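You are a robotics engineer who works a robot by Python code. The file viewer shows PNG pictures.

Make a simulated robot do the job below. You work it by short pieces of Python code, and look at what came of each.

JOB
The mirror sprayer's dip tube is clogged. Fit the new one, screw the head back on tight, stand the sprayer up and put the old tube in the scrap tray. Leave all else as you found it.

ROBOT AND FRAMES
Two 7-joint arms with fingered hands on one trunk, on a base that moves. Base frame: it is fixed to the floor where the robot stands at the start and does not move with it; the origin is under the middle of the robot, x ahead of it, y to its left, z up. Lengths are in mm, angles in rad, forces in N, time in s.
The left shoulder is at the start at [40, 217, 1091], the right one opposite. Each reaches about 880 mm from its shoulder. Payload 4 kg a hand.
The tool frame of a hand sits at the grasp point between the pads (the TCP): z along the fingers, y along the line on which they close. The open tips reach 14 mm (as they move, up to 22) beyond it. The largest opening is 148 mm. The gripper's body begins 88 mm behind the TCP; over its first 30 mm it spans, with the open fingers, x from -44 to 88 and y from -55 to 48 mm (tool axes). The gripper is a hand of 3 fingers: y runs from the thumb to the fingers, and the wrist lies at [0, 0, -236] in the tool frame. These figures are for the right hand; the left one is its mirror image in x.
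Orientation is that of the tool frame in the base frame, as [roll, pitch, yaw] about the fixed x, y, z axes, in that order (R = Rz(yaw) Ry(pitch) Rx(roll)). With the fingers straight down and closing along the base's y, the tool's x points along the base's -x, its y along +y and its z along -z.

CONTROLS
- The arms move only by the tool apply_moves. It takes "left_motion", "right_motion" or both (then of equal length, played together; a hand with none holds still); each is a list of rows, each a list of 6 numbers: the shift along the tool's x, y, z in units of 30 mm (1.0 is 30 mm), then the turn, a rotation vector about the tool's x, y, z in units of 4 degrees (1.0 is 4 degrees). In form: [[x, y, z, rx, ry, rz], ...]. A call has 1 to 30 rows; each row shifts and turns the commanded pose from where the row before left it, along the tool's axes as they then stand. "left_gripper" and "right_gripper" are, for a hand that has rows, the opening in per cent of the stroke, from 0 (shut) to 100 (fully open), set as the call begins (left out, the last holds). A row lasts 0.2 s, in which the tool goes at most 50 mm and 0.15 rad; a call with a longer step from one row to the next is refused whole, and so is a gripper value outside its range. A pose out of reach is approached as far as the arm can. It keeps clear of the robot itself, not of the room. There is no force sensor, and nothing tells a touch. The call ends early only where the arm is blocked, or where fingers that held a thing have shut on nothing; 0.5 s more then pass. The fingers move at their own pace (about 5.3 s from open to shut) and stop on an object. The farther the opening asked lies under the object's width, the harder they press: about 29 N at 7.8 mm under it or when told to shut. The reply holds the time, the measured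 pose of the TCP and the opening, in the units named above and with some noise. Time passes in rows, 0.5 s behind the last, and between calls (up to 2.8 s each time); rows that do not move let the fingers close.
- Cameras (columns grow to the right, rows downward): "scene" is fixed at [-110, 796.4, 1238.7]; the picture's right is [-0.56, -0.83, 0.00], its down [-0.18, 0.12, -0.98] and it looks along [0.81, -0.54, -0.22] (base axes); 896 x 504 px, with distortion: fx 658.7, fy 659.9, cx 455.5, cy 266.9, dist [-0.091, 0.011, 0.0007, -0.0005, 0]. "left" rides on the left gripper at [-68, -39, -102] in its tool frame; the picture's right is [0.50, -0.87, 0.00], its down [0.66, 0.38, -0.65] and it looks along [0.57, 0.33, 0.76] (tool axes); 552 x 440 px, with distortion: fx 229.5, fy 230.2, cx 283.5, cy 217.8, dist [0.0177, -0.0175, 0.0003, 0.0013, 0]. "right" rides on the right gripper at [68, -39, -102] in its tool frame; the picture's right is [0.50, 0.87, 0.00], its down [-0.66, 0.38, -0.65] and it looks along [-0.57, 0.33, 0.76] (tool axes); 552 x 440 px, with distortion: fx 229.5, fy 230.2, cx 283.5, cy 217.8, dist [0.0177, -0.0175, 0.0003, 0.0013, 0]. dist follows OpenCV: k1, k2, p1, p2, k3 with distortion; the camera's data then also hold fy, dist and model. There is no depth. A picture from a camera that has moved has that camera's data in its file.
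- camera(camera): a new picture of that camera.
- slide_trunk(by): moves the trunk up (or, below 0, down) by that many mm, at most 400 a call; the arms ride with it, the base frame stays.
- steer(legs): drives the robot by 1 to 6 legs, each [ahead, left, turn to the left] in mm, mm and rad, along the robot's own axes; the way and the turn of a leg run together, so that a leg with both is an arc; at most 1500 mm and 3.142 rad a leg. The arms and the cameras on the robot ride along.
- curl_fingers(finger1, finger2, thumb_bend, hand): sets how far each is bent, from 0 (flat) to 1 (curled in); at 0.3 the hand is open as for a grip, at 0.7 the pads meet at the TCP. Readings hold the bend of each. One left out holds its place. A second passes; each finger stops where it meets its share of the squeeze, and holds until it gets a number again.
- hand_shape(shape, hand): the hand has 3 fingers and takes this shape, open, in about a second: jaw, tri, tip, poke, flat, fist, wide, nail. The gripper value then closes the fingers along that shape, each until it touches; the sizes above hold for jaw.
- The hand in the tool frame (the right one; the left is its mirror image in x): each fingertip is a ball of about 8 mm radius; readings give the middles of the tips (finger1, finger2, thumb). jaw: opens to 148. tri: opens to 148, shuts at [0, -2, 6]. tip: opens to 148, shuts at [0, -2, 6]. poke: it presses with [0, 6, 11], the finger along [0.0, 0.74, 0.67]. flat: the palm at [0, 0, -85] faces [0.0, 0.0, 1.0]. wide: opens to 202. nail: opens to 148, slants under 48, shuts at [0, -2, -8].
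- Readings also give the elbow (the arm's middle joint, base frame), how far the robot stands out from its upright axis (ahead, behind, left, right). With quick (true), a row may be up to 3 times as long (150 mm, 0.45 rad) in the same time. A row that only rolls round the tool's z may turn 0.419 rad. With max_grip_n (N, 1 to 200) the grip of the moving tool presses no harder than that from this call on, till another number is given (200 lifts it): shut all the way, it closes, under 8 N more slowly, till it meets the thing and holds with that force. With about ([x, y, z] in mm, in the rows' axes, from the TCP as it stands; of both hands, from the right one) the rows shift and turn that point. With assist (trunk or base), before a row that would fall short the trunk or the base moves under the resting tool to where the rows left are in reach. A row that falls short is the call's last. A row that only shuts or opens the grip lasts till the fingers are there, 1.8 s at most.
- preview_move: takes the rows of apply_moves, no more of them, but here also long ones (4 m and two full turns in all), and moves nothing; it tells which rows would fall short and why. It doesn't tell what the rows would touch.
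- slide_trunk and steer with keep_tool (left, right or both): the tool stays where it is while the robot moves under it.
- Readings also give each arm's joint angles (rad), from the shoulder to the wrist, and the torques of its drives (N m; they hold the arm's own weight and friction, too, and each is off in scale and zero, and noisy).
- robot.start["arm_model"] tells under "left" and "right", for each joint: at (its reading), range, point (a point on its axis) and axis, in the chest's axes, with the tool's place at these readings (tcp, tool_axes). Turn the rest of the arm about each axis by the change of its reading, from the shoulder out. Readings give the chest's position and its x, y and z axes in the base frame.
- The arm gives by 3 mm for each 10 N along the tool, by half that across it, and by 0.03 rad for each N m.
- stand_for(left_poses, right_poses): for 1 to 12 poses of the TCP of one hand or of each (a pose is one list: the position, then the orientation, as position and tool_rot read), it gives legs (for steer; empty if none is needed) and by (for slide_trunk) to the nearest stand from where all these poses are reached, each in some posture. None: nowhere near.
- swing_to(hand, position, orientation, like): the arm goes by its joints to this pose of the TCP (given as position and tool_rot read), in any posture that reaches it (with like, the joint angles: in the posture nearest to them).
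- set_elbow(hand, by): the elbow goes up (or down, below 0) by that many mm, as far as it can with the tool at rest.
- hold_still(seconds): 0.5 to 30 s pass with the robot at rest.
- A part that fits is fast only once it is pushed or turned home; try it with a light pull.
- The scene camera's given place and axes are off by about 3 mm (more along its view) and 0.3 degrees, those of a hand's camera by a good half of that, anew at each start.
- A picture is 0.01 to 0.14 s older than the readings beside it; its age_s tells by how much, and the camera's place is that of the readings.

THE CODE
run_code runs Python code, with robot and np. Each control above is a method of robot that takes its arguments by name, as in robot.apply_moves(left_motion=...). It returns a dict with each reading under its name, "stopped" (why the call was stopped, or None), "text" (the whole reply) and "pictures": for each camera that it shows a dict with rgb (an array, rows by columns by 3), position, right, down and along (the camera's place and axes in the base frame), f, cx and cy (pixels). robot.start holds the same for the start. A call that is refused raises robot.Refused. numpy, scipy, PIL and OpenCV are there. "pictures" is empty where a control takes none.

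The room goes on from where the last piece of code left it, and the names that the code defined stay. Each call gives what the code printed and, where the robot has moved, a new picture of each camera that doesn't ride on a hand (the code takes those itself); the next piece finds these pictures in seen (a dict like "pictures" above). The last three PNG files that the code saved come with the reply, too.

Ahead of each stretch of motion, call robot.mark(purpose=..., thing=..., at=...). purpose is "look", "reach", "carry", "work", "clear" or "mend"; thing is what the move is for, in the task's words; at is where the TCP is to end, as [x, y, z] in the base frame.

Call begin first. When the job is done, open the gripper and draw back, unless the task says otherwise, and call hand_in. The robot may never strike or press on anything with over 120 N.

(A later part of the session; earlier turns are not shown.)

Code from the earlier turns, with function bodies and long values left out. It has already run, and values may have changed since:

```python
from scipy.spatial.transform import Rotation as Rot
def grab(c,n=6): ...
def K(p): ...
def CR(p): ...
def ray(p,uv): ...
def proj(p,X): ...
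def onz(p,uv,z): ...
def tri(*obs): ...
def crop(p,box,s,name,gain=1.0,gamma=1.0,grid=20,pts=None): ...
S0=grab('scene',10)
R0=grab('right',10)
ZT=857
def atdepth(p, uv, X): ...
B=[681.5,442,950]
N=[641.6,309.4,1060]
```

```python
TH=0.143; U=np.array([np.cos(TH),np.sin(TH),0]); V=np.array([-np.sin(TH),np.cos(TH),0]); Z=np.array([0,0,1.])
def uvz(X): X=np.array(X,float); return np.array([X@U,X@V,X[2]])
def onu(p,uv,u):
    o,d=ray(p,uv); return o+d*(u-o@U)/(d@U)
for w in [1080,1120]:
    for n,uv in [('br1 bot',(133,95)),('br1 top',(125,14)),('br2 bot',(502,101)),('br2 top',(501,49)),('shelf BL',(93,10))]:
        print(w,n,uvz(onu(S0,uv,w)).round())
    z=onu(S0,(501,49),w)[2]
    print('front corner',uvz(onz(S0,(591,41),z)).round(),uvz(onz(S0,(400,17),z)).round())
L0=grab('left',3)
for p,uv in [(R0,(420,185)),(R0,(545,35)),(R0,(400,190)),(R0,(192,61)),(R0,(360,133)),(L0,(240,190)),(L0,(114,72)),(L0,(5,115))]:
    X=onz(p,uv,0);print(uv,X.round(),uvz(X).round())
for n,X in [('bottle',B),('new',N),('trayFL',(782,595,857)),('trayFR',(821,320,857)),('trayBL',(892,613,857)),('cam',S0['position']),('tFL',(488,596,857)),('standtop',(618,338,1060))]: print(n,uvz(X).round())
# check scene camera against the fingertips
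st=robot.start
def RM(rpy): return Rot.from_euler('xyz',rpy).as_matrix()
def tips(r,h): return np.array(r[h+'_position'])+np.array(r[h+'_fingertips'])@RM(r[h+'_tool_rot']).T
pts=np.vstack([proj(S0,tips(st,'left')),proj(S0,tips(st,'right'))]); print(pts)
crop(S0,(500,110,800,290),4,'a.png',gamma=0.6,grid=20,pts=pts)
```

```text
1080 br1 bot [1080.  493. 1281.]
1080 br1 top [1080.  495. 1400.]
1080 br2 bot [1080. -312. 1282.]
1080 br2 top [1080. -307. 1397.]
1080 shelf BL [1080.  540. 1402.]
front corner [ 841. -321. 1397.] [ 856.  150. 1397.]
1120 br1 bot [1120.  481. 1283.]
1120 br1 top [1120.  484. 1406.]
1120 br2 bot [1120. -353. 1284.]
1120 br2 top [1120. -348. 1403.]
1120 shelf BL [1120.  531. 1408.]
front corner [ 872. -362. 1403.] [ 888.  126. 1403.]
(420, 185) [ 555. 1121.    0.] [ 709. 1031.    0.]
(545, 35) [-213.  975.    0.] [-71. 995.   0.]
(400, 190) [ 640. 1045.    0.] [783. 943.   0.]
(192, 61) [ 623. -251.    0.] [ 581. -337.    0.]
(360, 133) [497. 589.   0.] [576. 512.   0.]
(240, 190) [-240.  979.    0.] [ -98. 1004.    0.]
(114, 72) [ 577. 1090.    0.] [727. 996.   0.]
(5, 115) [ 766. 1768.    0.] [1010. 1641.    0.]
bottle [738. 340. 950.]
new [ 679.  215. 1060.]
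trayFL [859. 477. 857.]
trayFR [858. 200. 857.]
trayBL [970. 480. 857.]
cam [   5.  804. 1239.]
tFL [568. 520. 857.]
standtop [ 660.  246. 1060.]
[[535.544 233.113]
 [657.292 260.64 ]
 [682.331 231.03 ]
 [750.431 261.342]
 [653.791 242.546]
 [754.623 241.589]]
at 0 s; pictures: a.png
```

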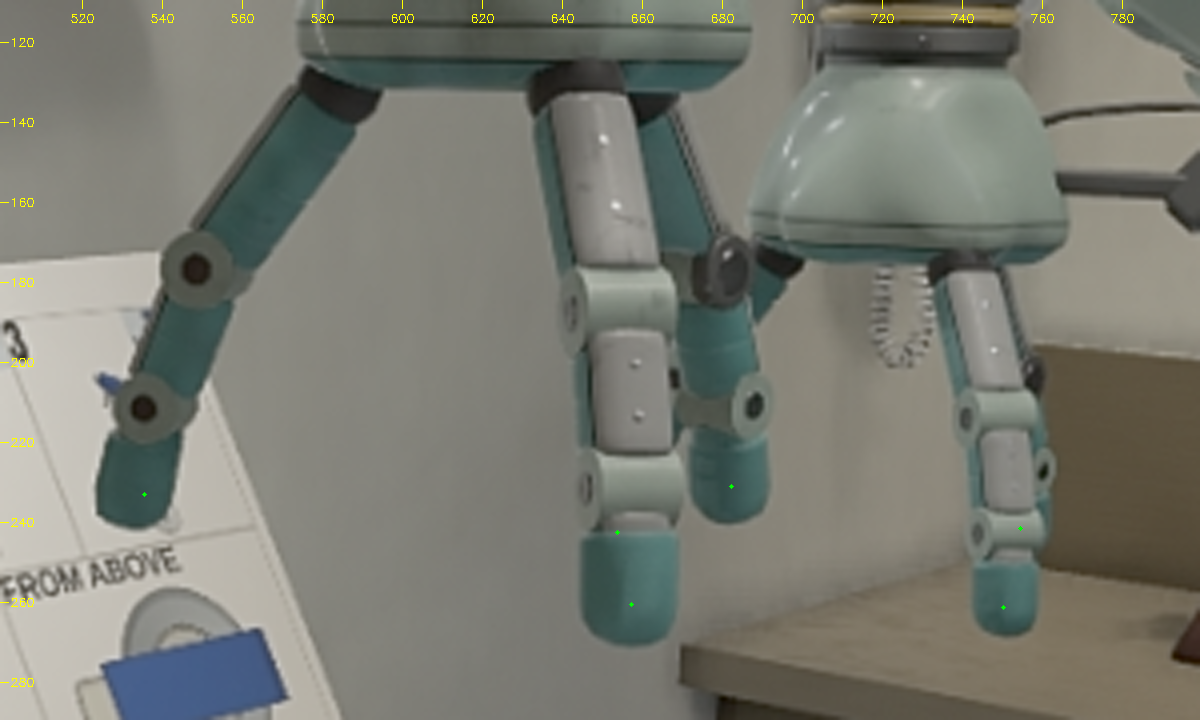

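```python
from scipy.optimize import least_squares
# finger joints of left finger1 (side face 9.5 mm toward the camera)
Rl=RM(st['left_tool_rot']);pl=np.array(st['left_position'])
er=Rl@np.array([-.866,.5,0]); ez=Rl[:,2]; en=np.cross(er,ez)
if en@(S0['position']-pl)<0: en=-en
for n,uv,off in [('J1',(586,130),0),('J2',(548.5,176.8),9.5),('J3',(535.2,211.5),9),('tip',(533.7,232.5),0)]:
    o,d=ray(S0,(uv[0]+1,uv[1])); X=o+d*((pl+off*en-o)@en)/(d@en); print(n,((X-pl)@er).round(1),((X-pl)@ez).round(1))
# head yaw
def headpts(a,c,L=(34,33,11,47)):
    f=np.array([np.cos(a),np.sin(a),0]); s=np.array([-np.sin(a),np.cos(a),0]); c=np.array([c[0],c[1],0])
    return np.array([c+L[0]*f+L[2]*s+Z*1100,c+L[0]*f-L[2]*s+Z*1108,c-L[1]*f+L[2]*s+Z*1077,c+L[3]*f+Z*1100])
for a in [1.6,1.7,1.8,1.9,2.0]:
    print(a,proj(S0,headpts(a,B))[:,0].round(1),'obs',[323.5,315.5,369.5,311.5])
AM=st['arm_model']
def fk(h,q,full=False):
    m=AM[h]; Rc=np.eye(3); t=np.zeros(3); ax=[];pt=[]
    for i in range(7):
        a=np.array(m['axis'][i]);a=a/np.linalg.norm(a);p=np.array(m['point'][i])
        ax.append(Rc@a);pt.append(Rc@p+t)
        Ri=Rot.from_rotvec(a*(q[i]-m['at'][i])).as_matrix()
        t=t+Rc@(p-Ri@p); Rc=Rc@Ri
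    P_=Rc@np.array(m['tcp'])+t; R_=Rc@np.array(m['tool_axes']).T
    if not full: return P_,R_
    J=np.array([np.r_[np.cross(a,P_-p)/300,a] for a,p in zip(ax,pt)]).T
    return P_,R_,J,np.array(pt),np.array(ax)
def ik(h,q,p,R,it=60,qref=None,w=0.0):
    q=np.array(q,float); rg=np.array(AM[h]['range'])
    for k in range(it):
        P_,R_,J,pt,_=fk(h,q,True)
        e=np.r_[(p-P_)/300,Rot.from_matrix(R@R_.T).as_rotvec()]
        if np.linalg.norm(e)<1e-4 and k>1: break
        x=(q-rg.mean(1))/(rg[:,1]-rg[:,0])*2
        W=np.diag(np.clip(1-x**6,0.03,1))
        Ji=W@J.T@np.linalg.inv(J@W@J.T+1e-4*np.eye(6)); dq=Ji@e
        if k<2: dq+=(np.eye(7)-Ji@J)@(-0.1*x**5)
        dq*=min(1,0.3/np.abs(dq).max()); q=np.clip(q+dq,rg[:,0],rg[:,1])
    return q,np.linalg.norm(e),pt[3]
def W_(u,v,z): return u*U+v*V+z*Z
def frame(z,y):
    z=np.array(z,float);z/=np.linalg.norm(z);y=np.array(y,float);y=y-z*(y@z);y/=np.linalg.norm(y);return np.array([np.cross(y,z),y,z]).T
def hd(deg): a=np.radians(deg); return np.cos(a)*U+np.sin(a)*V
def interp(p0,R0_,p1,R1,n):
    w=Rot.from_matrix(R1@R0_.T).as_rotvec()
    return [(p0+(p1-p0)*k/n,Rot.from_rotvec(w*k/n).as_matrix()@R0_) for k in range(1,n+1)]
def sim(h,q,C,Rc,way):
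    p,R=fk(h,q); p=C+Rc@p; R=Rc@R
    for n,p1,R1 in way:
        worst=0
        for pp,RR in interp(p,R,p1,R1,15):
            q,e,el=ik(h,q,Rc.T@(pp-C),Rc.T@RR); worst=max(worst,e)
        print(f'{n:10s}',q.round(2),round(worst,3),'elbow',uvz(C+Rc@el).round()); p,R=p1,R1
    return q
C=W_(243,230,1180);Rc=RM([0,0,TH])
for ysign in [1,-1]:
    print('ysign',ysign)
    Rh=frame(hd(-30),ysign*hd(60)); Rd=frame(-Z,ysign*hd(60))
    zt=hd(-75)*np.cos(.3)-Z*np.sin(.3)
    Rt=Rot.from_rotvec(np.cross(-Z,zt)/np.linalg.norm(np.cross(-Z,zt))*(np.pi/2-.3)).as_matrix()@Rd
    way=[('pre',W_(640,400,980),Rh),('hold',W_(727,347,945),Rh),('back',W_(640,400,980),Rh),('old',W_(738,340,1075),Rd),('up',W_(738,340,1290),Rd),('side',W_(738,480,1200),Rd),('tray',W_(888,410,920),Rt),('side',W_(720,480,1100),Rd),('new',W_(679,215,1080),Rd),('up',W_(679,215,1290),Rd),('over',W_(738,340,1290),Rd),('in',W_(738,340,1075),Rd),('pre',W_(640,400,980),Rh),('hold',W_(727,347,945),Rh)]
    sim('left',st['left_joint angles'],C,Rc,way)
for a in [0,30,60,90,120]:
    sim('right',st['right_joint angles'],C,Rc,[(str(a),W_(738,340,1060),frame(-Z,hd(a)))])
for z in [100,200,300]: print(onz(R0,(320,14),z),onz(L0,(325,70),z))
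```

```text
J1 36.5 -88.5
J2 66.5 -47.5
J3 78.4 -15.7
tip 82.5 5.2
1.6 [323.  315.6 370.  310. ] obs [323.5, 315.5, 369.5, 311.5]
1.7 [325.  316.1 369.4 311.7] obs [323.5, 315.5, 369.5, 311.5]
1.8 [327.2 316.8 368.6 313.7] obs [323.5, 315.5, 369.5, 311.5]
1.9 [329.6 317.8 367.5 316. ] obs [323.5, 315.5, 369.5, 311.5]
2.0 [332.2 319.  366.2 318.6] obs [323.5, 315.5, 369.5, 311.5]
ysign 1
pre        [-0.34  0.45  0.03  2.51 -2.57  0.63 -1.93] 0.751 elbow [198. 604. 862.]
hold       [-0.1   0.16 -0.05  2.25 -2.56  0.77 -2.27] 0.0 elbow [276. 501. 819.]
back       [-0.33  0.29  0.14  2.51 -2.43  0.8  -2.2 ] 0.026 elbow [196. 555. 842.]
old        [ 1.89  0.47 -1.64  1.64 -1.94  1.99 -1.59] 0.395 elbow [ 602.  583. 1287.]
up         [ 2.37  0.26 -1.93  1.09 -1.68  2.32 -2.16] 0.0 elbow [ 537.  511. 1434.]
side       [ 2.29  0.65 -1.95  1.44 -1.77  2.14 -2.11] 0.0 elbow [ 518.  642. 1377.]
tray       [ 1.06  0.64 -1.09  0.86 -1.05  1.34 -2.76] 0.0 elbow [ 556.  641. 1042.]
side       [ 2.05  0.79 -1.78  1.73 -1.89  2.02 -1.85] 0.0 elbow [ 530.  682. 1304.]
new        [ 1.96  0.2  -1.66  1.67 -1.78  1.85 -1.23] 0.0 elbow [ 617.  488. 1317.]
up         [ 2.39  0.07 -1.78  1.14 -1.57  2.24 -1.82] 0.0 elbow [ 534.  440. 1445.]
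over       [ 2.39  0.25 -1.96  1.09 -1.64  2.29 -2.16] 0.0 elbow [ 534.  509. 1437.]
in         [ 2.    0.46 -1.81  1.64 -1.76  1.82 -1.54] 0.0 elbow [ 592.  578. 1317.]
pre        [-0.34  0.37  0.09  2.51 -2.48  0.72 -2.08] 0.373 elbow [196. 578. 850.]
hold       [-0.1   0.15 -0.05  2.25 -2.56  0.78 -2.27] 0.0 elbow [276. 500. 819.]
ysign -1
pre        [-0.33  0.3   0.13  2.51 -2.43  0.79  0.95] 0.037 elbow [196. 556. 842.]
hold       [-0.1   0.05  0.04  2.25 -2.51  0.89  0.7 ] 0.0 elbow [275. 464. 815.]
back       [-0.3   0.15  0.24  2.51 -2.37  0.98  0.74] 0.025 elbow [201. 507. 829.]
old        [ 1.88  0.47 -1.62  1.64 -1.96  2.01  1.55] 0.393 elbow [ 603.  583. 1283.]
up         [ 2.37  0.26 -1.92  1.09 -1.7   2.33  0.98] 0.0 elbow [ 538.  511. 1433.]
side       [ 2.28  0.65 -1.94  1.45 -1.78  2.15  1.03] 0.0 elbow [ 519.  643. 1376.]
tray       [ 1.08  0.65 -1.16  0.86 -0.97  1.32  0.36] 0.0 elbow [ 557.  644. 1048.]
side       [ 2.07  0.78 -1.82  1.73 -1.86  1.99  1.3 ] 0.0 elbow [ 528.  681. 1310.]
new        [ 1.96  0.2  -1.66  1.67 -1.77  1.84  1.91] 0.0 elbow [ 617.  487. 1318.]
up         [ 2.39  0.07 -1.78  1.14 -1.57  2.24  1.32] 0.0 elbow [ 534.  440. 1445.]
over       [ 2.39  0.26 -1.96  1.09 -1.65  2.3   0.98] 0.0 elbow [ 534.  509. 1437.]
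in         [ 1.99  0.46 -1.8   1.64 -1.77  1.83  1.6 ] 0.0 elbow [ 593.  579. 1316.]
pre        [-0.34  0.34  0.1   2.51 -2.46  0.74  1.02] 0.378 elbow [195. 571. 848.]
hold       [-0.1   0.06  0.03  2.25 -2.52  0.88  0.71] 0.0 elbow [275. 466. 815.]
0          [ 1.52 -0.18 -1.04  1.16 -2.86  2.73  3.  ] 0.353 elbow [ 634.  104. 1180.]
30         [ 1.6  -0.16 -1.19  1.14 -2.68  2.49  2.92] 0.0 elbow [ 635.   97. 1203.]
60         [ 1.81 -0.12 -1.56  1.14 -2.02  2.03  2.69] 0.0 elbow [ 628.   85. 1266.]
90         [ 1.87 -0.12 -1.67  1.14 -1.86  1.92  2.2 ] 0.0 elbow [ 623.   86. 1285.]
120        [ 1.89 -0.13 -1.71  1.14 -1.81  1.88  1.68] 0.0 elbow [ 621.   86. 1291.]
[231.688 127.13  100.   ] [113.371 248.294 100.   ]
[238.901 117.384 200.   ] [133.597 254.497 200.   ]
[246.113 107.637 300.   ] [153.823 260.7   300.   ]
at 0 s; pictures: none, as the robot has not moved
```

```python
def show(r):
    global last
    last=r
    print('t',r.get('clock'),'stopped',r['stopped'])
    for h in ['left','right']:
        if h+'_position' in r:
            print(h,r[h+'_position'],'uvz',uvz(r[h+'_position']).round(1),r[h+'_tool_rot'],'gap',r[h+'_finger_gap'])
            print('   q',r[h+'_joint angles'],'tau',r[h+'_joint torques'],'elb',uvz(r[h+'_elbow']).round())
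            print('   tips',r[h+'_fingertips'])
    print('base',r.get('robot x, y, heading'),'chest',r.get('chest position'))
goal=W_(230,230,0); al=RM([0,0,-TH/2])@goal
robot.mark(purpose='reach',thing='mirror sprayer',at=W_(608,292,1177).round().tolist())
show(robot.slide_trunk(by=90))
r=robot.steer(legs=[[float(al[0]),float(al[1]),TH]]); show(r); print(r['text'])
S1=grab('scene');R1=grab('right');L1=grab('left')
crop(R1,(0,0,552,440),2.4,'c.png',gamma=0.7,grid=50)
```

```text
t 1.8 stopped None
left [277.3, 358.9, 1230.4] uvz [ 325.6  315.7 1230.4] [-3.14, -0.003, 3.141] gap 147.9
   q [0.098, 2.194, 0.473, 2.035, -1.485, 2.129, -1.651] tau [6.01, 11.34, 4.47, -4.85, -0.22, 0.18, 0.07] elb [ 116.  491. 1405.]
   tips [[-71.3, 40.3, 5.8], [70.7, 41.2, 6.6], [-0.3, -82.0, 5.4]]
right [380.3, 61.4, 1175.5] uvz [ 385.2    6.6 1175.5] [-3.139, -0.006, 3.138] gap 148.0
   q [1.998, 0.063, -1.33, 1.613, -1.93, 2.255, 2.416] tau [16.57, 1.89, 5.86, -2.08, 0.16, 0.17, 0.0] elb [ 337. -261. 1340.]
   tips [[71.0, 41.2, 6.0], [-71.7, 41.3, 5.6], [-0.1, -81.6, 5.8]]
base [-2.1, -0.5, 0.003] chest [4.6, 3.1, 1179.7]
t 4.4 stopped None
left [422.9, 645.5, 1230.8] uvz [ 510.6  578.6 1230.8] [-3.136, -0.002, -3.01] gap 147.9
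   q [0.098, 2.194, 0.473, 2.032, -1.485, 2.131, -1.653] tau [6.35, 11.74, 5.24, -4.43, -0.07, 0.11, 0.15] elb [ 280.  728. 1405.]
   tips [[-71.3, 40.3, 5.8], [70.7, 41.2, 6.6], [-0.3, -82.0, 5.4]]
right [562.9, 364.6, 1176.2] uvz [ 609.1  280.7 1176.2] [-3.137, -0.004, -3.012] gap 148.0
   q [2.0, 0.061, -1.332, 1.611, -1.93, 2.255, 2.414] tau [16.06, 2.13, 5.9, -0.99, 0.05, 0.13, 0.18] elb [ 594.    4. 1339.]
   tips [[71.0, 41.2, 6.0], [-71.7, 41.3, 5.6], [-0.1, -81.6, 5.8]]
base [194.9, 251.6, 0.126] chest [198.4, 258.3, 1180.3]
clock: 4.4
left_position: [422.9, 645.5, 1230.8]
left_tool_rot: [-3.136, -0.002, -3.01]
left_finger_gap: 147.9
left_shape: jaw
left_bend: [0.3, 0.3, 0.3]
left_fingertips: [[-71.3, 40.3, 5.8], [70.7, 41.2, 6.6], [-0.3, -82.0, 5.4]]
left_joint angles: [0.098, 2.194, 0.473, 2.032, -1.485, 2.131, -1.653]
left_joint torques: [6.35, 11.74, 5.24, -4.43, -0.07, 0.11, 0.15]
left_elbow: [173.6, 760.5, 1405.0]
right_position: [562.9, 364.6, 1176.2]
right_tool_rot: [-3.137, -0.004, -3.012]
right_finger_gap: 148.0
right_shape: jaw
right_bend: [0.3, 0.3, 0.3]
right_fingertips: [[71.0, 41.2, 6.0], [-71.7, 41.3, 5.6], [-0.1, -81.6, 5.8]]
right_joint angles: [2.0, 0.061, -1.332, 1.611, -1.93, 2.255, 2.414]
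right_joint torques: [16.06, 2.13, 5.9, -0.99, 0.05, 0.13, 0.18]
right_elbow: [587.9, 88.3, 1339.2]
trunk travel left (down, up): [-351.0, 155.0]
robot x, y, heading: [194.9, 251.6, 0.126]
stands out: [462.0, 276.0, 591.0, 277.0]
chest position: [198.4, 258.3, 1180.3]
chest axes: [[0.9915, 0.1301, -0.0041], [-0.1301, 0.9915, -0.0031], [0.0037, 0.0037, 1.0]]
at 4 s; pictures: scene, c.png
```

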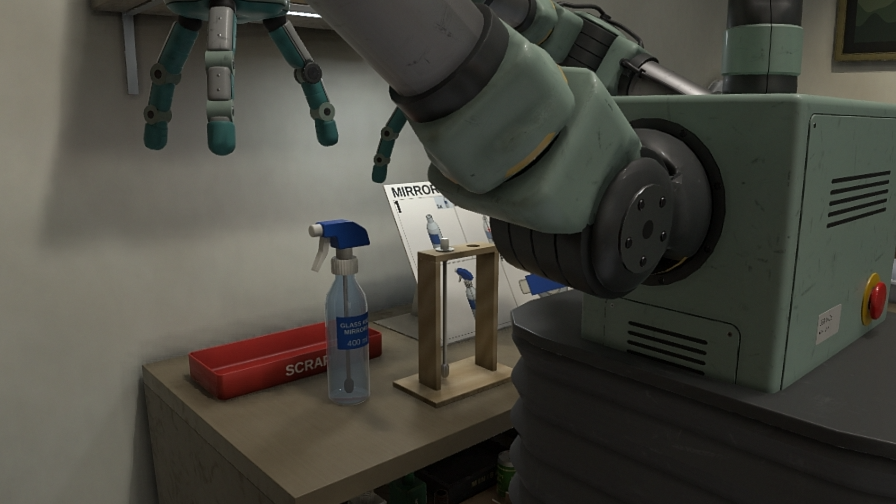

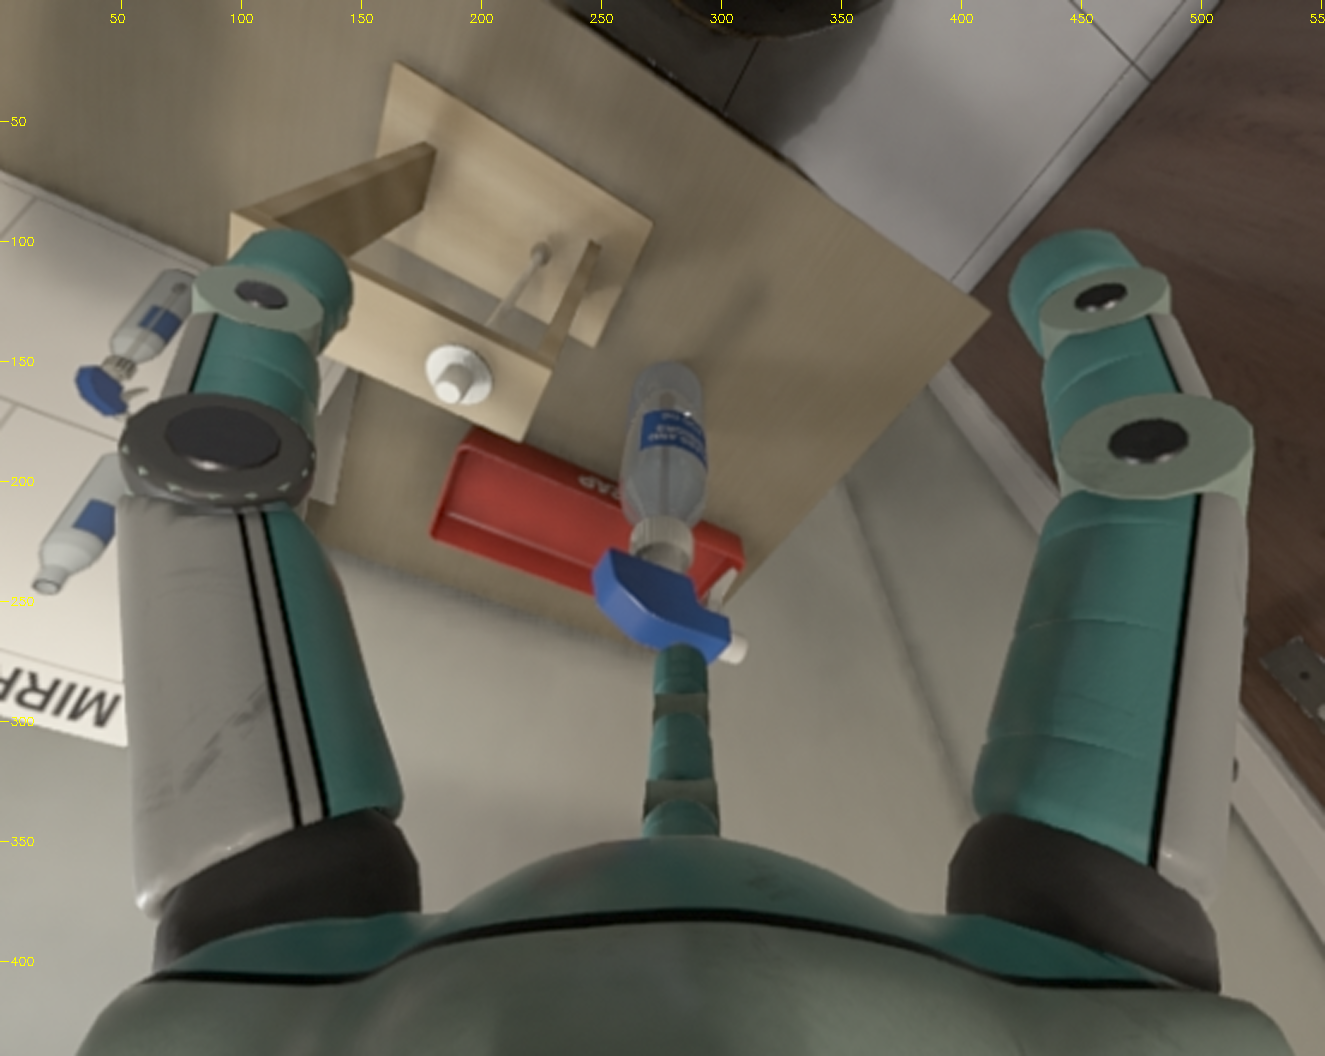

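```python
crop(R1,(225,140,330,285),8,'a.png',gamma=0.7,grid=10)
crop(R1,(130,15,290,240),5,'b.png',gamma=0.9,grid=10)
pts=np.vstack([proj(S1,tips(last,'left')),proj(S1,tips(last,'right'))]); print(pts)
crop(S1,(130,90,420,200),5,'c.png',gamma=0.6,grid=10,pts=pts)
```

```text
[[159.294 139.821]
 [224.264 143.709]
 [328.2   135.557]
 [454.412 184.042]
 [379.077 176.113]
 [489.639 173.754]]
at 4 s; pictures: a.png, b.png, c.png
```

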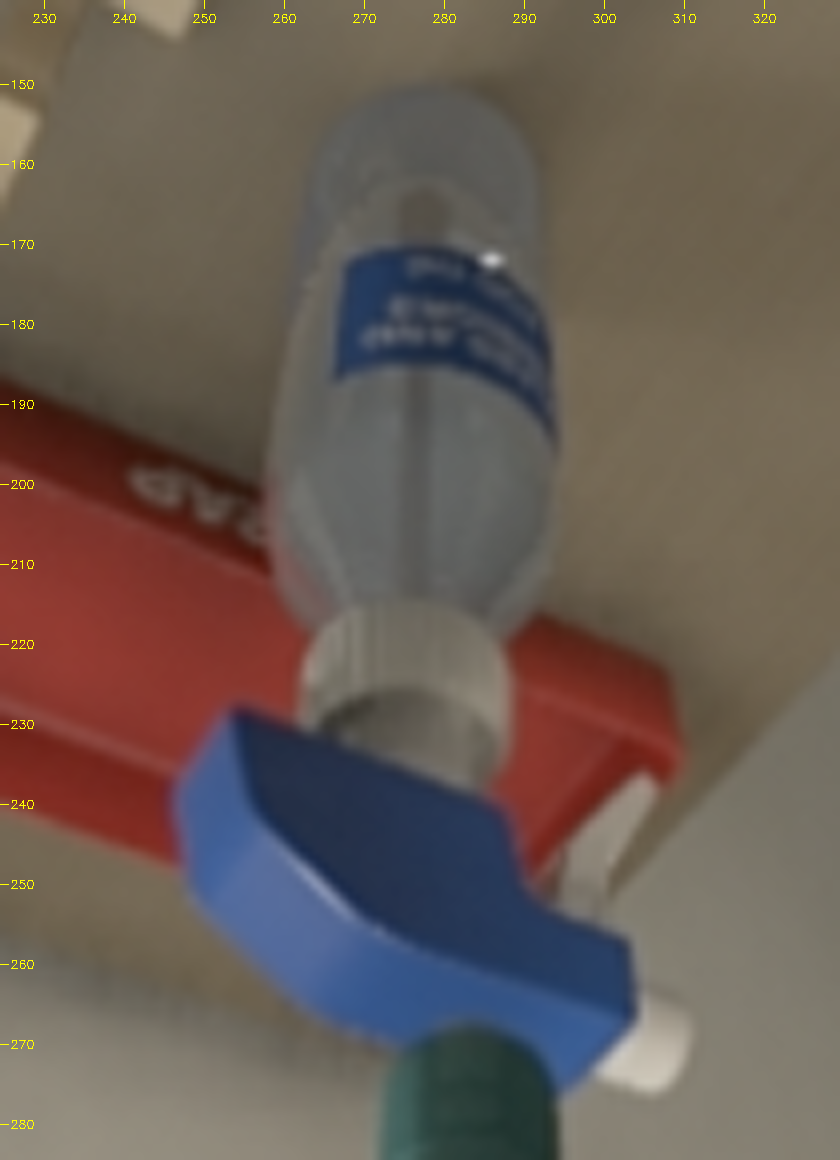

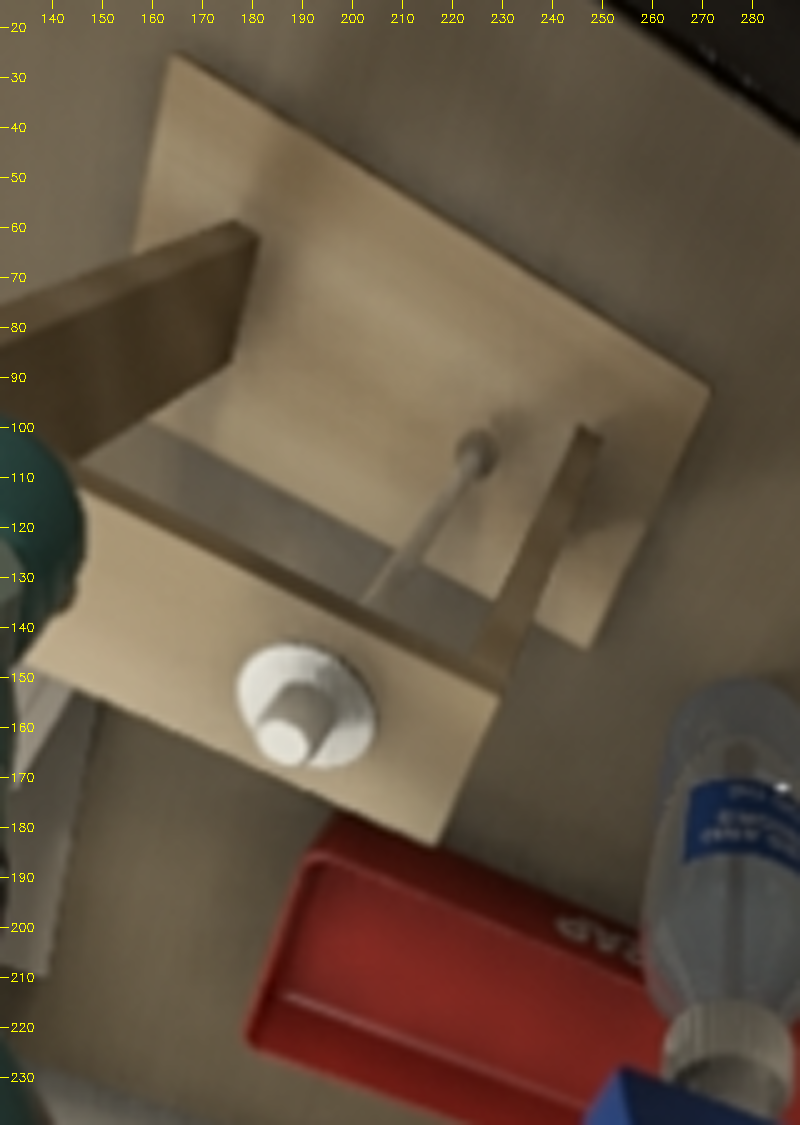

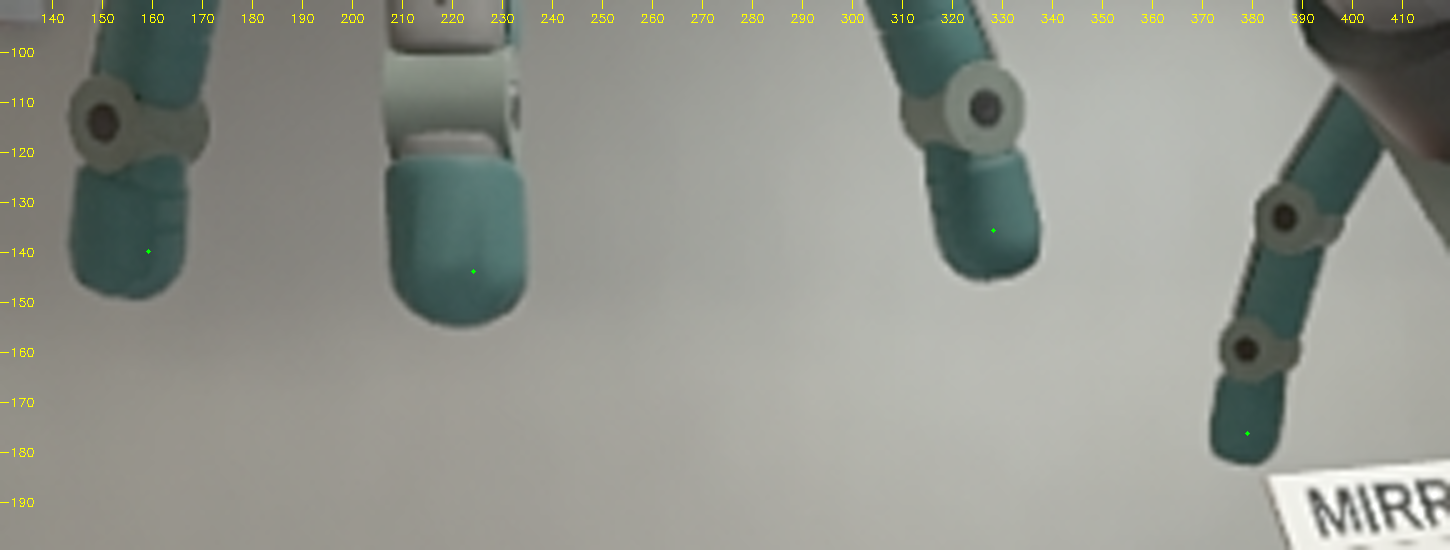

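```python
obs=[('base c1',(436,403),(271.7,92.5)),('base c2',(521.5,372),(163.5,25.2)),('base c3',(392.3,382.3),(247,144.5)),('top c1',(435.5,255.5),(229.5,153.7)),('top c2',(417.3,251.3),(216.8,184)),('top c3',(498.3,244.8),(95.3,87.2)),
('stubtop',(444.2,237.8),(186,163)),('flange',(444.3,248.2),(190.7,156)),('neww',(444.5,370),(224.7,105.3)),('collar mid',(344.2,264.8),(275.2,229.5)),
('rear bot',(369.5,243.7),(253.5,227.8)),('nose bot',(323.5,236.5),(302.8,257)),('nose top',(323,224),(304.3,266.8)),('nozzle',(311.5,230.2),(307,270.5)),('front bot',(339,248.3),(287.5,240.5)),
('tray FL',(220,375),(309.5,235)),('tray FR',(381,333),(191.5,185)),('table FL',(295,497),(412,130))]
for n,a,b in obs:
    X,e=tri((S0,(a[0]+1.5,a[1])),(R1,b)); print(n,X,uvz(X).round(1),e)
Rr=RM(last['right_tool_rot']);pr=np.array(last['right_position'])
print('cam in tool',Rr.T@(R1['position']-pr), CR(R1)@Rr)
def ring(c,r,n=24,e1=U,e2=V): return np.array([np.array(c)+r*(np.cos(a)*e1+np.sin(a)*e2) for a in np.linspace(0,2*np.pi,n,endpoint=False)])
def ballring(p,c,r,n=20):
    d=c-p['position'];d/=np.linalg.norm(d);e1=np.cross(d,[.3,.5,.8]);e1/=np.linalg.norm(e1);return ring(c,r,n,e1,np.cross(d,e1))
pts=np.vstack([proj(R1,ballring(R1,t,8)) for t in tips(last,'right')]+[proj(R1,ring([681.5,442,z],r)) for z,r in [(1039.6,17.8),(1061.4,17.8),(857,28.5)]])
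crop(R1,(60,80,500,320),3,'a.png',gamma=0.7,grid=20,pts=pts)
```

```text
base c1 [583.8 356.5 867.5] [628.6 269.7 867.5] [2.1, 2.1]
base c2 [605.6 189.9 868.2] [626.5 101.7 868.2] [2.1, 2.1]
base c3 [681.9 369.8 866.2] [727.6 268.8 866.2] [1.9, 1.9]
top c1 [ 615.6  336.3 1061.6] [ 657.2  245.1 1061.6] [1.6, 1.6]
top c2 [ 655.1  341.7 1061.5] [ 697.1  244.9 1061.5] [1.0, 1.0]
top c3 [ 631.1  218.3 1061.8] [ 655.8  126.1 1061.8] [1.9, 1.9]
stubtop [ 639.9  306.5 1078.9] [ 677.   212.2 1078.9] [1.7, 1.7]
flange [ 639.8  306.5 1064.4] [ 676.9  212.2 1064.4] [1.7, 1.7]
neww [640.2 306.  885.2] [677.3 211.6 885.2] [2.1, 2.1]
collar mid [ 681.2  439.8 1049.6] [ 736.9  338.2 1049.6] [1.0, 1.0]
rear bot [ 675.3  404.  1075. ] [ 726.   303.6 1075. ] [1.4, 1.4]
nose bot [ 666.1  473.2 1092.4] [ 726.7  373.4 1092.4] [2.1, 2.1]
nose top [ 665.1  473.4 1108.3] [ 725.8  373.8 1108.3] [2.4, 2.4]
nozzle [ 674.4  486.3 1101.1] [ 736.8  385.2 1101.1] [1.4, 1.4]
front bot [ 668.7  451.3 1074.5] [ 726.2  351.4 1074.5] [1.9, 1.9]
tray FL [765.4 594.2 898.4] [842.3 479.1 898.4] [1.1, 1.1]
tray FR [802.8 323.  899. ] [840.6 205.3 899. ] [2.6, 2.6]
table FL [481.8 594.5 858.8] [561.6 519.8 858.8] [2.2, 2.2]
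cam in tool [  67.344  -39.745 -101.35 ] [[ 0.498  0.867 -0.002]
 [-0.657  0.376 -0.654]
 [-0.566  0.327  0.757]]
at 4 s; pictures: a.png
```

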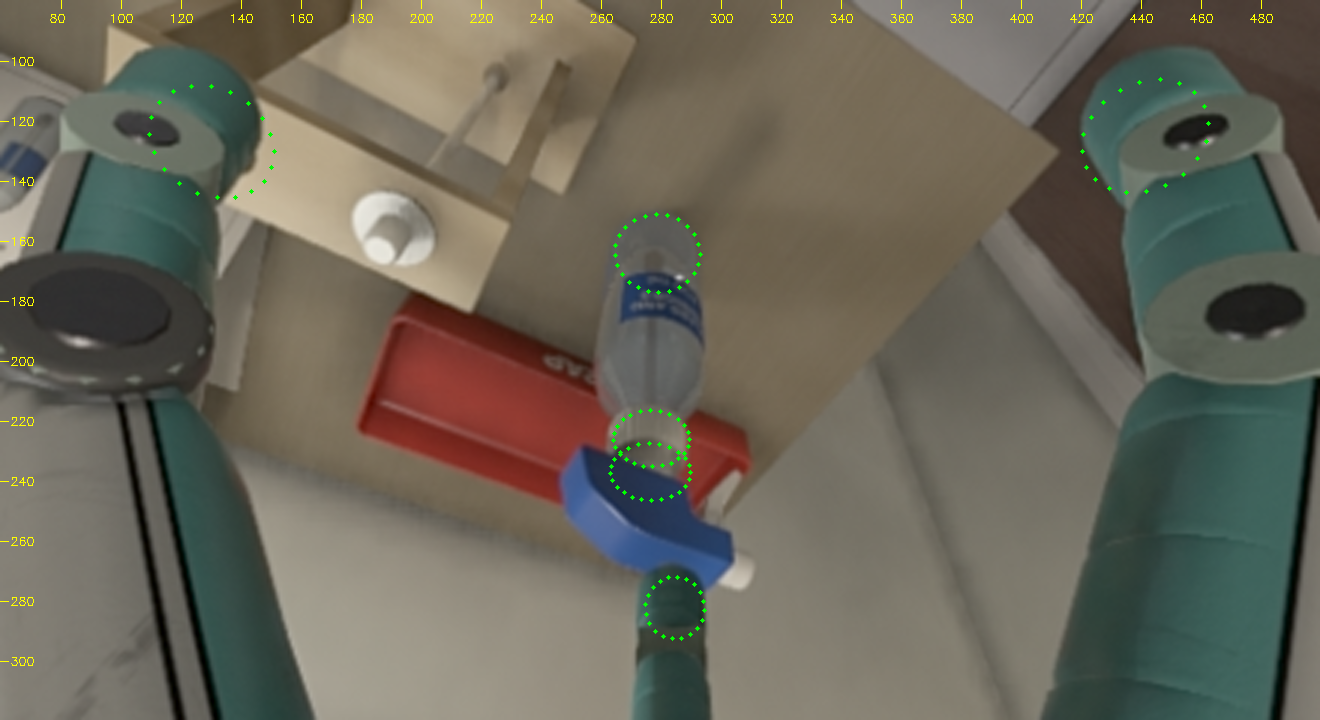

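```python
from scipy.interpolate import PchipInterpolator, CubicSpline
from scipy.spatial.transform import Slerp, RotationSpline
def pose(h,r=None):
    r=r or last; return np.array(r[h+'_position'],float),RM(r[h+'_tool_rot'])
def rows_of(ps):
    out=[]
    for (p0,R0_),(p1,R1_) in zip(ps[:-1],ps[1:]):
        out.append(np.r_[R0_.T@(p1-p0)/30,np.degrees(Rot.from_matrix(R0_.T@R1_).as_rotvec())/4].round(5).tolist())
    return out
def path(way,n=None,step=35,astep=0.12,ease=True):
    # way: list of (p,R); smooth path through them
    P_=np.array([w[0] for w in way],float); Rs=Rot.from_matrix([w[1] for w in way])
    d=[max(np.linalg.norm(P_[i+1]-P_[i])/step,(Rs[i].inv()*Rs[i+1]).magnitude()/astep,1e-3) for i in range(len(way)-1)]
    s=np.r_[0,np.cumsum(d)]
    if n is None: n=int(np.ceil(s[-1]+(1.5 if ease else 0)))
    w=np.ones(n)
    if ease and n>=4: w[0]=w[-1]=0.45; w[1]=w[-2]=0.8
    t=np.clip(np.r_[0,np.cumsum(w)]/w.sum()*s[-1],0,s[-1])
    f=PchipInterpolator(s,P_); g=Slerp(s,Rs)
    return [(f(x),g(x).as_matrix()) for x in t]
def chk(rows):
    a=np.array(rows); return len(a),round(np.linalg.norm(a[:,:3],axis=1).max()*30,1),round(np.radians(np.linalg.norm(a[:,3:],axis=1).max()*4),3)
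def chest(r=None):
    r=r or last; return np.array(r['chest position']),np.array(r['chest axes']).T
BC=W_(737,338.3,0)
Rh=frame(hd(-55),hd(35))
gL=BC+Z*946-13*Rh[:,2]+12*Rh[:,1]
preL=gL-75*Rh[:,2]+Z*10
C,Rc=chest()
for h in ['left','right']:
    p,R=fk(h,last[h+'_joint angles']); print(h,C+Rc@p-pose(h)[0])
print(uvz(gL),uvz(preL))
q=sim('left',last['left_joint angles'],C,Rc,[('mid',W_(640,480,1080),Slerp([0,1],Rot.from_matrix([pose('left')[1],Rh]))(0.5).as_matrix()),('pre',preL,Rh),('hold',gL,Rh)])
for q0 in [[0.2,0.3,0,2,-2.5,0.9,-2],[0.3,0.6,-0.5,2,-2,1,-2],[0.6,0.9,-0.8,2,-1.5,1,-2]]:
    q,e,el=ik('left',q0,Rc.T@(preL-C),Rc.T@Rh); print(q,e,uvz(C+Rc@el),proj(S1,C+Rc@el))
ps=path([pose('left'),(preL,Rh)]); rw=rows_of(ps); print(chk(rw))
print(robot.preview_move(left_motion=rw))
```

```text
left [-3.433 -0.573  2.964]
right [-4.149 -1.23   2.397]
[739.373 355.832 946.   ] [696.355 417.268 956.   ]
mid        [-0.31  1.74  0.48  2.46 -1.87  0.91 -1.13] 0.0 elbow [ 325.  799. 1243.]
pre        [-1.15  2.45 -0.    2.02 -1.08 -1.66 -1.3 ] 0.407 elbow [ 545.  671. 1267.]
hold       [-1.15  2.57  0.14  1.98 -0.92 -1.63 -1.33] 0.409 elbow [ 569.  633. 1279.]
[-0.035  0.669  0.009  2.007 -1.449  0.853 -2.893] 1.0171793233539834e-06 [294.981 667.672 893.337] [[298.641 719.959]]
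[-0.033  0.735 -0.054  2.007 -1.352  0.762 -2.916] 1.51427221173293e-07 [296.189 684.599 907.611] [[269.922 715.793]]
[-0.021  0.82  -0.142  2.007 -1.206  0.648 -2.971] 3.8263685370218397e-07 [299.816 704.997 927.603] [[230.368 703.792]]
(17, np.float64(23.8), np.float64(0.115))
{'stopped': None, 'text': 'every row is in reach\nleft fingertips at the last pose, as now bent (base frame): [[662.0, 535.0, 1028.0], [662.0, 535.0, 886.0], [573.0, 451.0, 957.0]]', 'every row is in reach': '', 'left fingertips at the last pose, as now bent (base frame)': [[662.0, 535.0, 1028.0], [662.0, 535.0, 886.0], [573.0, 451.0, 957.0]], 'pictures': {}}
at 4 s; pictures: scene
```

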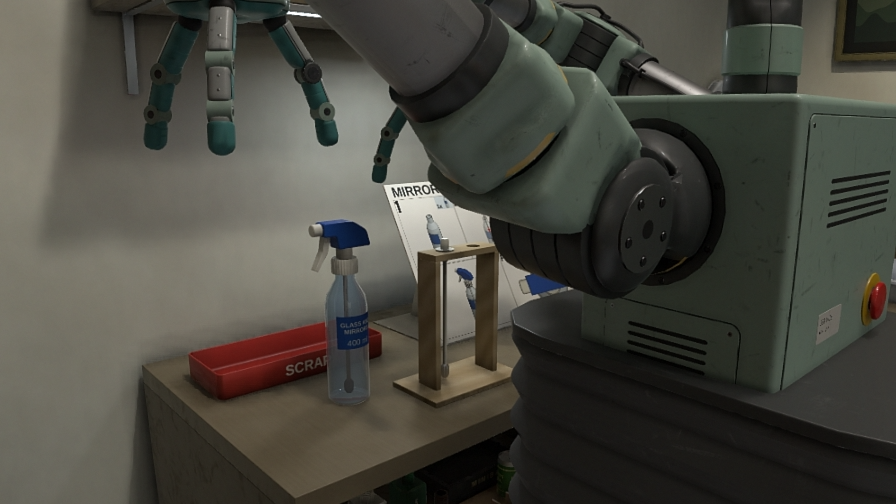

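```python
rng=np.random.default_rng(0)
def sols(h,p,R,n=150):
    rg=np.array(AM[h]['range']); out=[]
    for i in range(n):
        q,e,el=ik(h,rng.uniform(rg[:,0],rg[:,1]),Rc.T@(p-C),Rc.T@R,it=50)
        if e<1e-3 and all(np.abs(q-o[0]).max()>0.3 for o in out): out.append((q,uvz(C+Rc@el)))
    out.sort(key=lambda o:(o[0][5]>0,o[1][2]))
    for q,el in out: print(q.round(2),el.round())
    return out
print('pre');s1=sols('left',preL,Rh,100)
print('hold');s2=sols('left',gL,Rh,100)
```

```text
pre
[ 0.19 -0.    0.63  2.01  2.13 -2.    1.25] [367. 457. 827.]
[ 0.08  0.19  0.43  2.01  2.07 -1.61  1.08] [329. 523. 828.]
[ 0.29 -0.12  0.78  2.01  2.23 -2.31  1.41] [398. 417. 837.]
[ 0.01  0.39  0.26  2.01  2.06 -1.28  0.94] [306. 585. 845.]
[ 0.44 -0.24  0.98  2.01  2.56 -2.86  1.79] [441. 376. 862.]
[ 0.03  0.97 -0.33  2.01  2.53 -0.48  0.2 ] [312. 736. 966.]
[ 0.12  1.07 -0.5   2.01  2.86 -0.39 -0.14] [324. 753. 995.]
[ 0.3   1.17 -0.78  2.01 -2.86 -0.37 -0.67] [ 344.  769. 1032.]
[ 0.61  1.24 -1.2   2.01 -2.36 -0.45 -1.09] [ 367.  777. 1069.]
[ 1.34  1.22 -2.12  2.01 -1.82 -0.74 -1.4 ] [ 418.  774. 1131.]
[ 1.65  1.1  -2.56  2.01 -1.58 -0.98 -1.44] [ 457.  758. 1170.]
[ 0.07  0.22  0.4   2.01 -2.    1.56 -3.  ] [325. 531. 829.]
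[ 0.23 -0.05  0.68  2.01 -2.42  2.11  3.  ] [378. 442. 830.]
[ 0.38 -0.19  0.9   2.01 -2.86  2.57  2.63] [423. 392. 850.]
[-0.02  0.51  0.15  2.01 -1.65  1.09 -2.89] [298. 623. 863.]
[-0.02  0.84 -0.16  2.01 -1.17  0.63 -2.99] [301. 709. 932.]
[ 0.11  1.06 -0.49  2.01 -0.48  0.39  2.8 ] [324. 753. 995.]
[ 0.24  1.15 -0.69  2.01 -0.06  0.36  2.43] [ 338.  765. 1022.]
[ 0.43  1.21 -0.97  2.01  0.35  0.4   2.03] [ 355.  774. 1051.]
[ 1.17  1.25 -1.9   2.01  0.88  0.65  1.45] [ 404.  777. 1116.]
[ 1.55  1.16 -2.41  2.01  1.01  0.88  1.24] [ 441.  766. 1155.]
hold
[ 0.17  0.06  0.32  1.94  1.88 -1.57  1.03] [364. 471. 827.]
[ 0.34 -0.24  0.68  1.94  1.97 -2.17  1.21] [413. 369. 850.]
[ 0.14  0.58 -0.2   1.94  1.93 -0.75  0.76] [347. 635. 879.]
[ 0.52 -0.4   0.96  1.94  2.18 -2.69  1.46] [457. 319. 889.]
[ 0.36  0.91 -0.71  1.94  2.53 -0.27  0.09] [381. 716. 963.]
[ 0.54  1.   -0.99  1.94 -2.86 -0.22 -0.77] [ 402.  733. 1001.]
[ 0.64  1.03 -1.15  1.94 -2.45 -0.26 -1.13] [ 413.  739. 1019.]
[ 0.82  1.06 -1.38  1.94 -2.08 -0.36 -1.41] [ 429.  743. 1044.]
[ 1.62  0.85 -2.57  1.94 -1.29 -1.09 -1.53] [ 531.  701. 1169.]
[ 0.13  0.28  0.11  1.94 -1.95  1.22 -2.88] [347. 543. 837.]
[ 0.28 -0.16  0.57  1.94 -2.52  1.99  2.98] [396. 396. 839.]
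[ 0.15  0.61 -0.23  1.94 -1.56  0.71 -2.77] [349. 644. 885.]
[ 0.28  0.84 -0.57  1.94 -1.07  0.36 -2.95] [370. 702. 942.]
[ 0.38  0.92 -0.75  1.94 -0.64  0.25  3.  ] [384. 719. 969.]
[ 0.48  0.98 -0.9   1.94 -0.13  0.21  2.54] [395. 729. 990.]
[ 0.69  1.04 -1.21  1.94  0.66  0.28  1.78] [ 417.  740. 1026.]
[ 1.16  1.05 -1.85  1.94  1.14  0.58  1.26] [ 462.  742. 1090.]
[ 1.63  0.85 -2.57  1.94  1.27  1.08  1.02] [ 531.  701. 1169.]
at 4 s; pictures: none, as the robot has not moved
```

```python
Rh=frame(hd(-48),hd(42))
gL=BC+Z*946-13*Rh[:,2]+12*Rh[:,1]
def rotv(ax,deg): ax=np.array(ax,float); return Rot.from_rotvec(ax/np.linalg.norm(ax)*np.radians(deg)).as_matrix()
Rs_=rotv(hd(42),10)@Rh; print(Rs_[:,2])
swL=gL-100*Rh[:,2]+Z*35
qs,e,el=ik('left',[0,0.55,0.1,2.1,-1.7,0.95,-2.6],Rc.T@(swL-C),Rc.T@Rs_); print(qs,e,uvz(C+Rc@el),uvz(swL))
sim('left',qs,C,Rc,[('hold',gL,Rh)])
q0=np.array(last['left_joint angles'])
T0=np.array([[-71,41,6],[71,41,6],[0,-82,6]])
for t in np.linspace(0,1,11):
    p,R,J,pt,_=fk('left',q0+(qs-q0)*t,True); p=C+Rc@p;R=Rc@R
    print(uvz(p).round(),[uvz(p+R@x).round().tolist() for x in T0],uvz(C+Rc@pt[3]).round())
```

```text
[ 0.757 -0.63  -0.174]
[-0.113  0.718  0.148  2.284 -1.925  0.916 -2.345] 1.0122824604103937e-07 [274.011 684.708 906.676] [670.306 430.305 981.   ]
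hold       [ 0.11  0.67 -0.32  2.03 -1.74  0.46 -2.47] 0.0 elbow [337. 659. 893.]
[ 507.  579. 1234.] [[579.0, 619.0, 1228.0], [437.0, 620.0, 1228.0], [506.0, 497.0, 1228.0]] [ 281.  730. 1406.]
[ 534.  592. 1196.] [[611.0, 622.0, 1192.0], [471.0, 641.0, 1180.0], [523.0, 510.0, 1197.0]] [ 290.  760. 1361.]
[ 560.  596. 1156.] [[639.0, 617.0, 1157.0], [504.0, 651.0, 1131.0], [538.0, 517.0, 1163.0]] [ 297.  783. 1311.]
[ 582.  593. 1117.] [[663.0, 605.0, 1125.0], [536.0, 651.0, 1082.0], [552.0, 518.0, 1129.0]] [ 302.  799. 1258.]
[ 603.  582. 1081.] [[683.0, 587.0, 1096.0], [566.0, 640.0, 1035.0], [563.0, 511.0, 1095.0]] [ 305.  806. 1203.]
[ 620.  564. 1048.] [[698.0, 565.0, 1073.0], [594.0, 621.0, 994.0], [574.0, 498.0, 1062.0]] [ 305.  805. 1147.]
[ 635.  542. 1020.] [[709.0, 540.0, 1056.0], [620.0, 594.0, 959.0], [583.0, 479.0, 1034.0]] [ 303.  796. 1093.]
[ 647.  515. 1000.] [[716.0, 514.0, 1045.0], [643.0, 563.0, 933.0], [591.0, 456.0, 1010.0]] [ 299.  779. 1040.]
[657. 486. 986.] [[718.0, 488.0, 1040.0], [664.0, 528.0, 916.0], [599.0, 429.0, 993.0]] [292. 754. 991.]
[665. 457. 980.] [[717.0, 465.0, 1042.0], [682.0, 494.0, 908.0], [606.0, 400.0, 983.0]] [284. 723. 946.]
[670. 430. 981.] [[713.0, 444.0, 1050.0], [696.0, 462.0, 910.0], [613.0, 371.0, 980.0]] [274. 685. 907.]
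at 4 s; pictures: none, as the robot has not moved
```

```python
def rpy(R): return Rot.from_matrix(R).as_euler('xyz').tolist()
robot.mark(purpose='reach',thing='sprayer bottle',at=gL.round().tolist())
r=robot.swing_to(hand='left',position=swL.tolist(),orientation=rpy(Rs_),like=qs.tolist()); show(r)
S2=grab('scene');L2=grab('left');R2=grab('right')
def bottlepts(c): return np.vstack([ring(c+Z*z,r) for z,r in [(1039,17.8),(1061,17.8),(859,28.5),(946,28.5)]])
crop(L2,(0,0,552,440),2.4,'a.png',gamma=0.7,grid=50,pts=proj(L2,bottlepts(BC)))
crop(S2,(100,180,500,460),3,'b.png',gamma=0.7,grid=50,pts=proj(S2,tips(last,'left')))
crop(R2,(200,40,480,300),4,'c.png',gamma=0.7,grid=20,pts=np.vstack([proj(R2,tips(last,'left')),proj(R2,bottlepts(BC))]))
print(pose('left')[0]-swL, Rot.from_matrix(pose('left')[1]@Rs_.T).as_rotvec())
```

```text
t 7.9 stopped None
left [603.5, 524.1, 980.1] uvz [672.  432.7 980.1] [3.126, 1.396, 2.434] gap 147.9
   q [0.014, 1.274, -0.419, 2.283, -1.817, 0.096, -1.869] tau [6.5, 11.78, 6.34, 1.96, -0.18, -0.56, 0.19] elb [ 306.  786. 1063.]
   tips [[-71.3, 40.3, 5.8], [70.7, 41.2, 6.6], [-0.3, -82.0, 5.4]]
right [562.0, 362.4, 1175.6] uvz [ 607.9  278.6 1175.6] [-3.141, -0.006, -3.011] gap 148.0
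   q [2.0, 0.063, -1.332, 1.613, -1.927, 2.251, 2.417] tau [16.6, 1.14, 5.53, -2.31, 0.1, 0.16, 0.04] elb [ 597.   10. 1339.]
   tips [[71.0, 41.2, 6.0], [-71.7, 41.3, 5.6], [-0.1, -81.6, 5.8]]
base [194.8, 251.5, 0.126] chest [199.4, 256.1, 1180.8]
[ 1.36  2.66 -0.9 ] [ 0.002 -0.002  0.003]
at 8 s; pictures: scene, a.png, b.png, c.png
```

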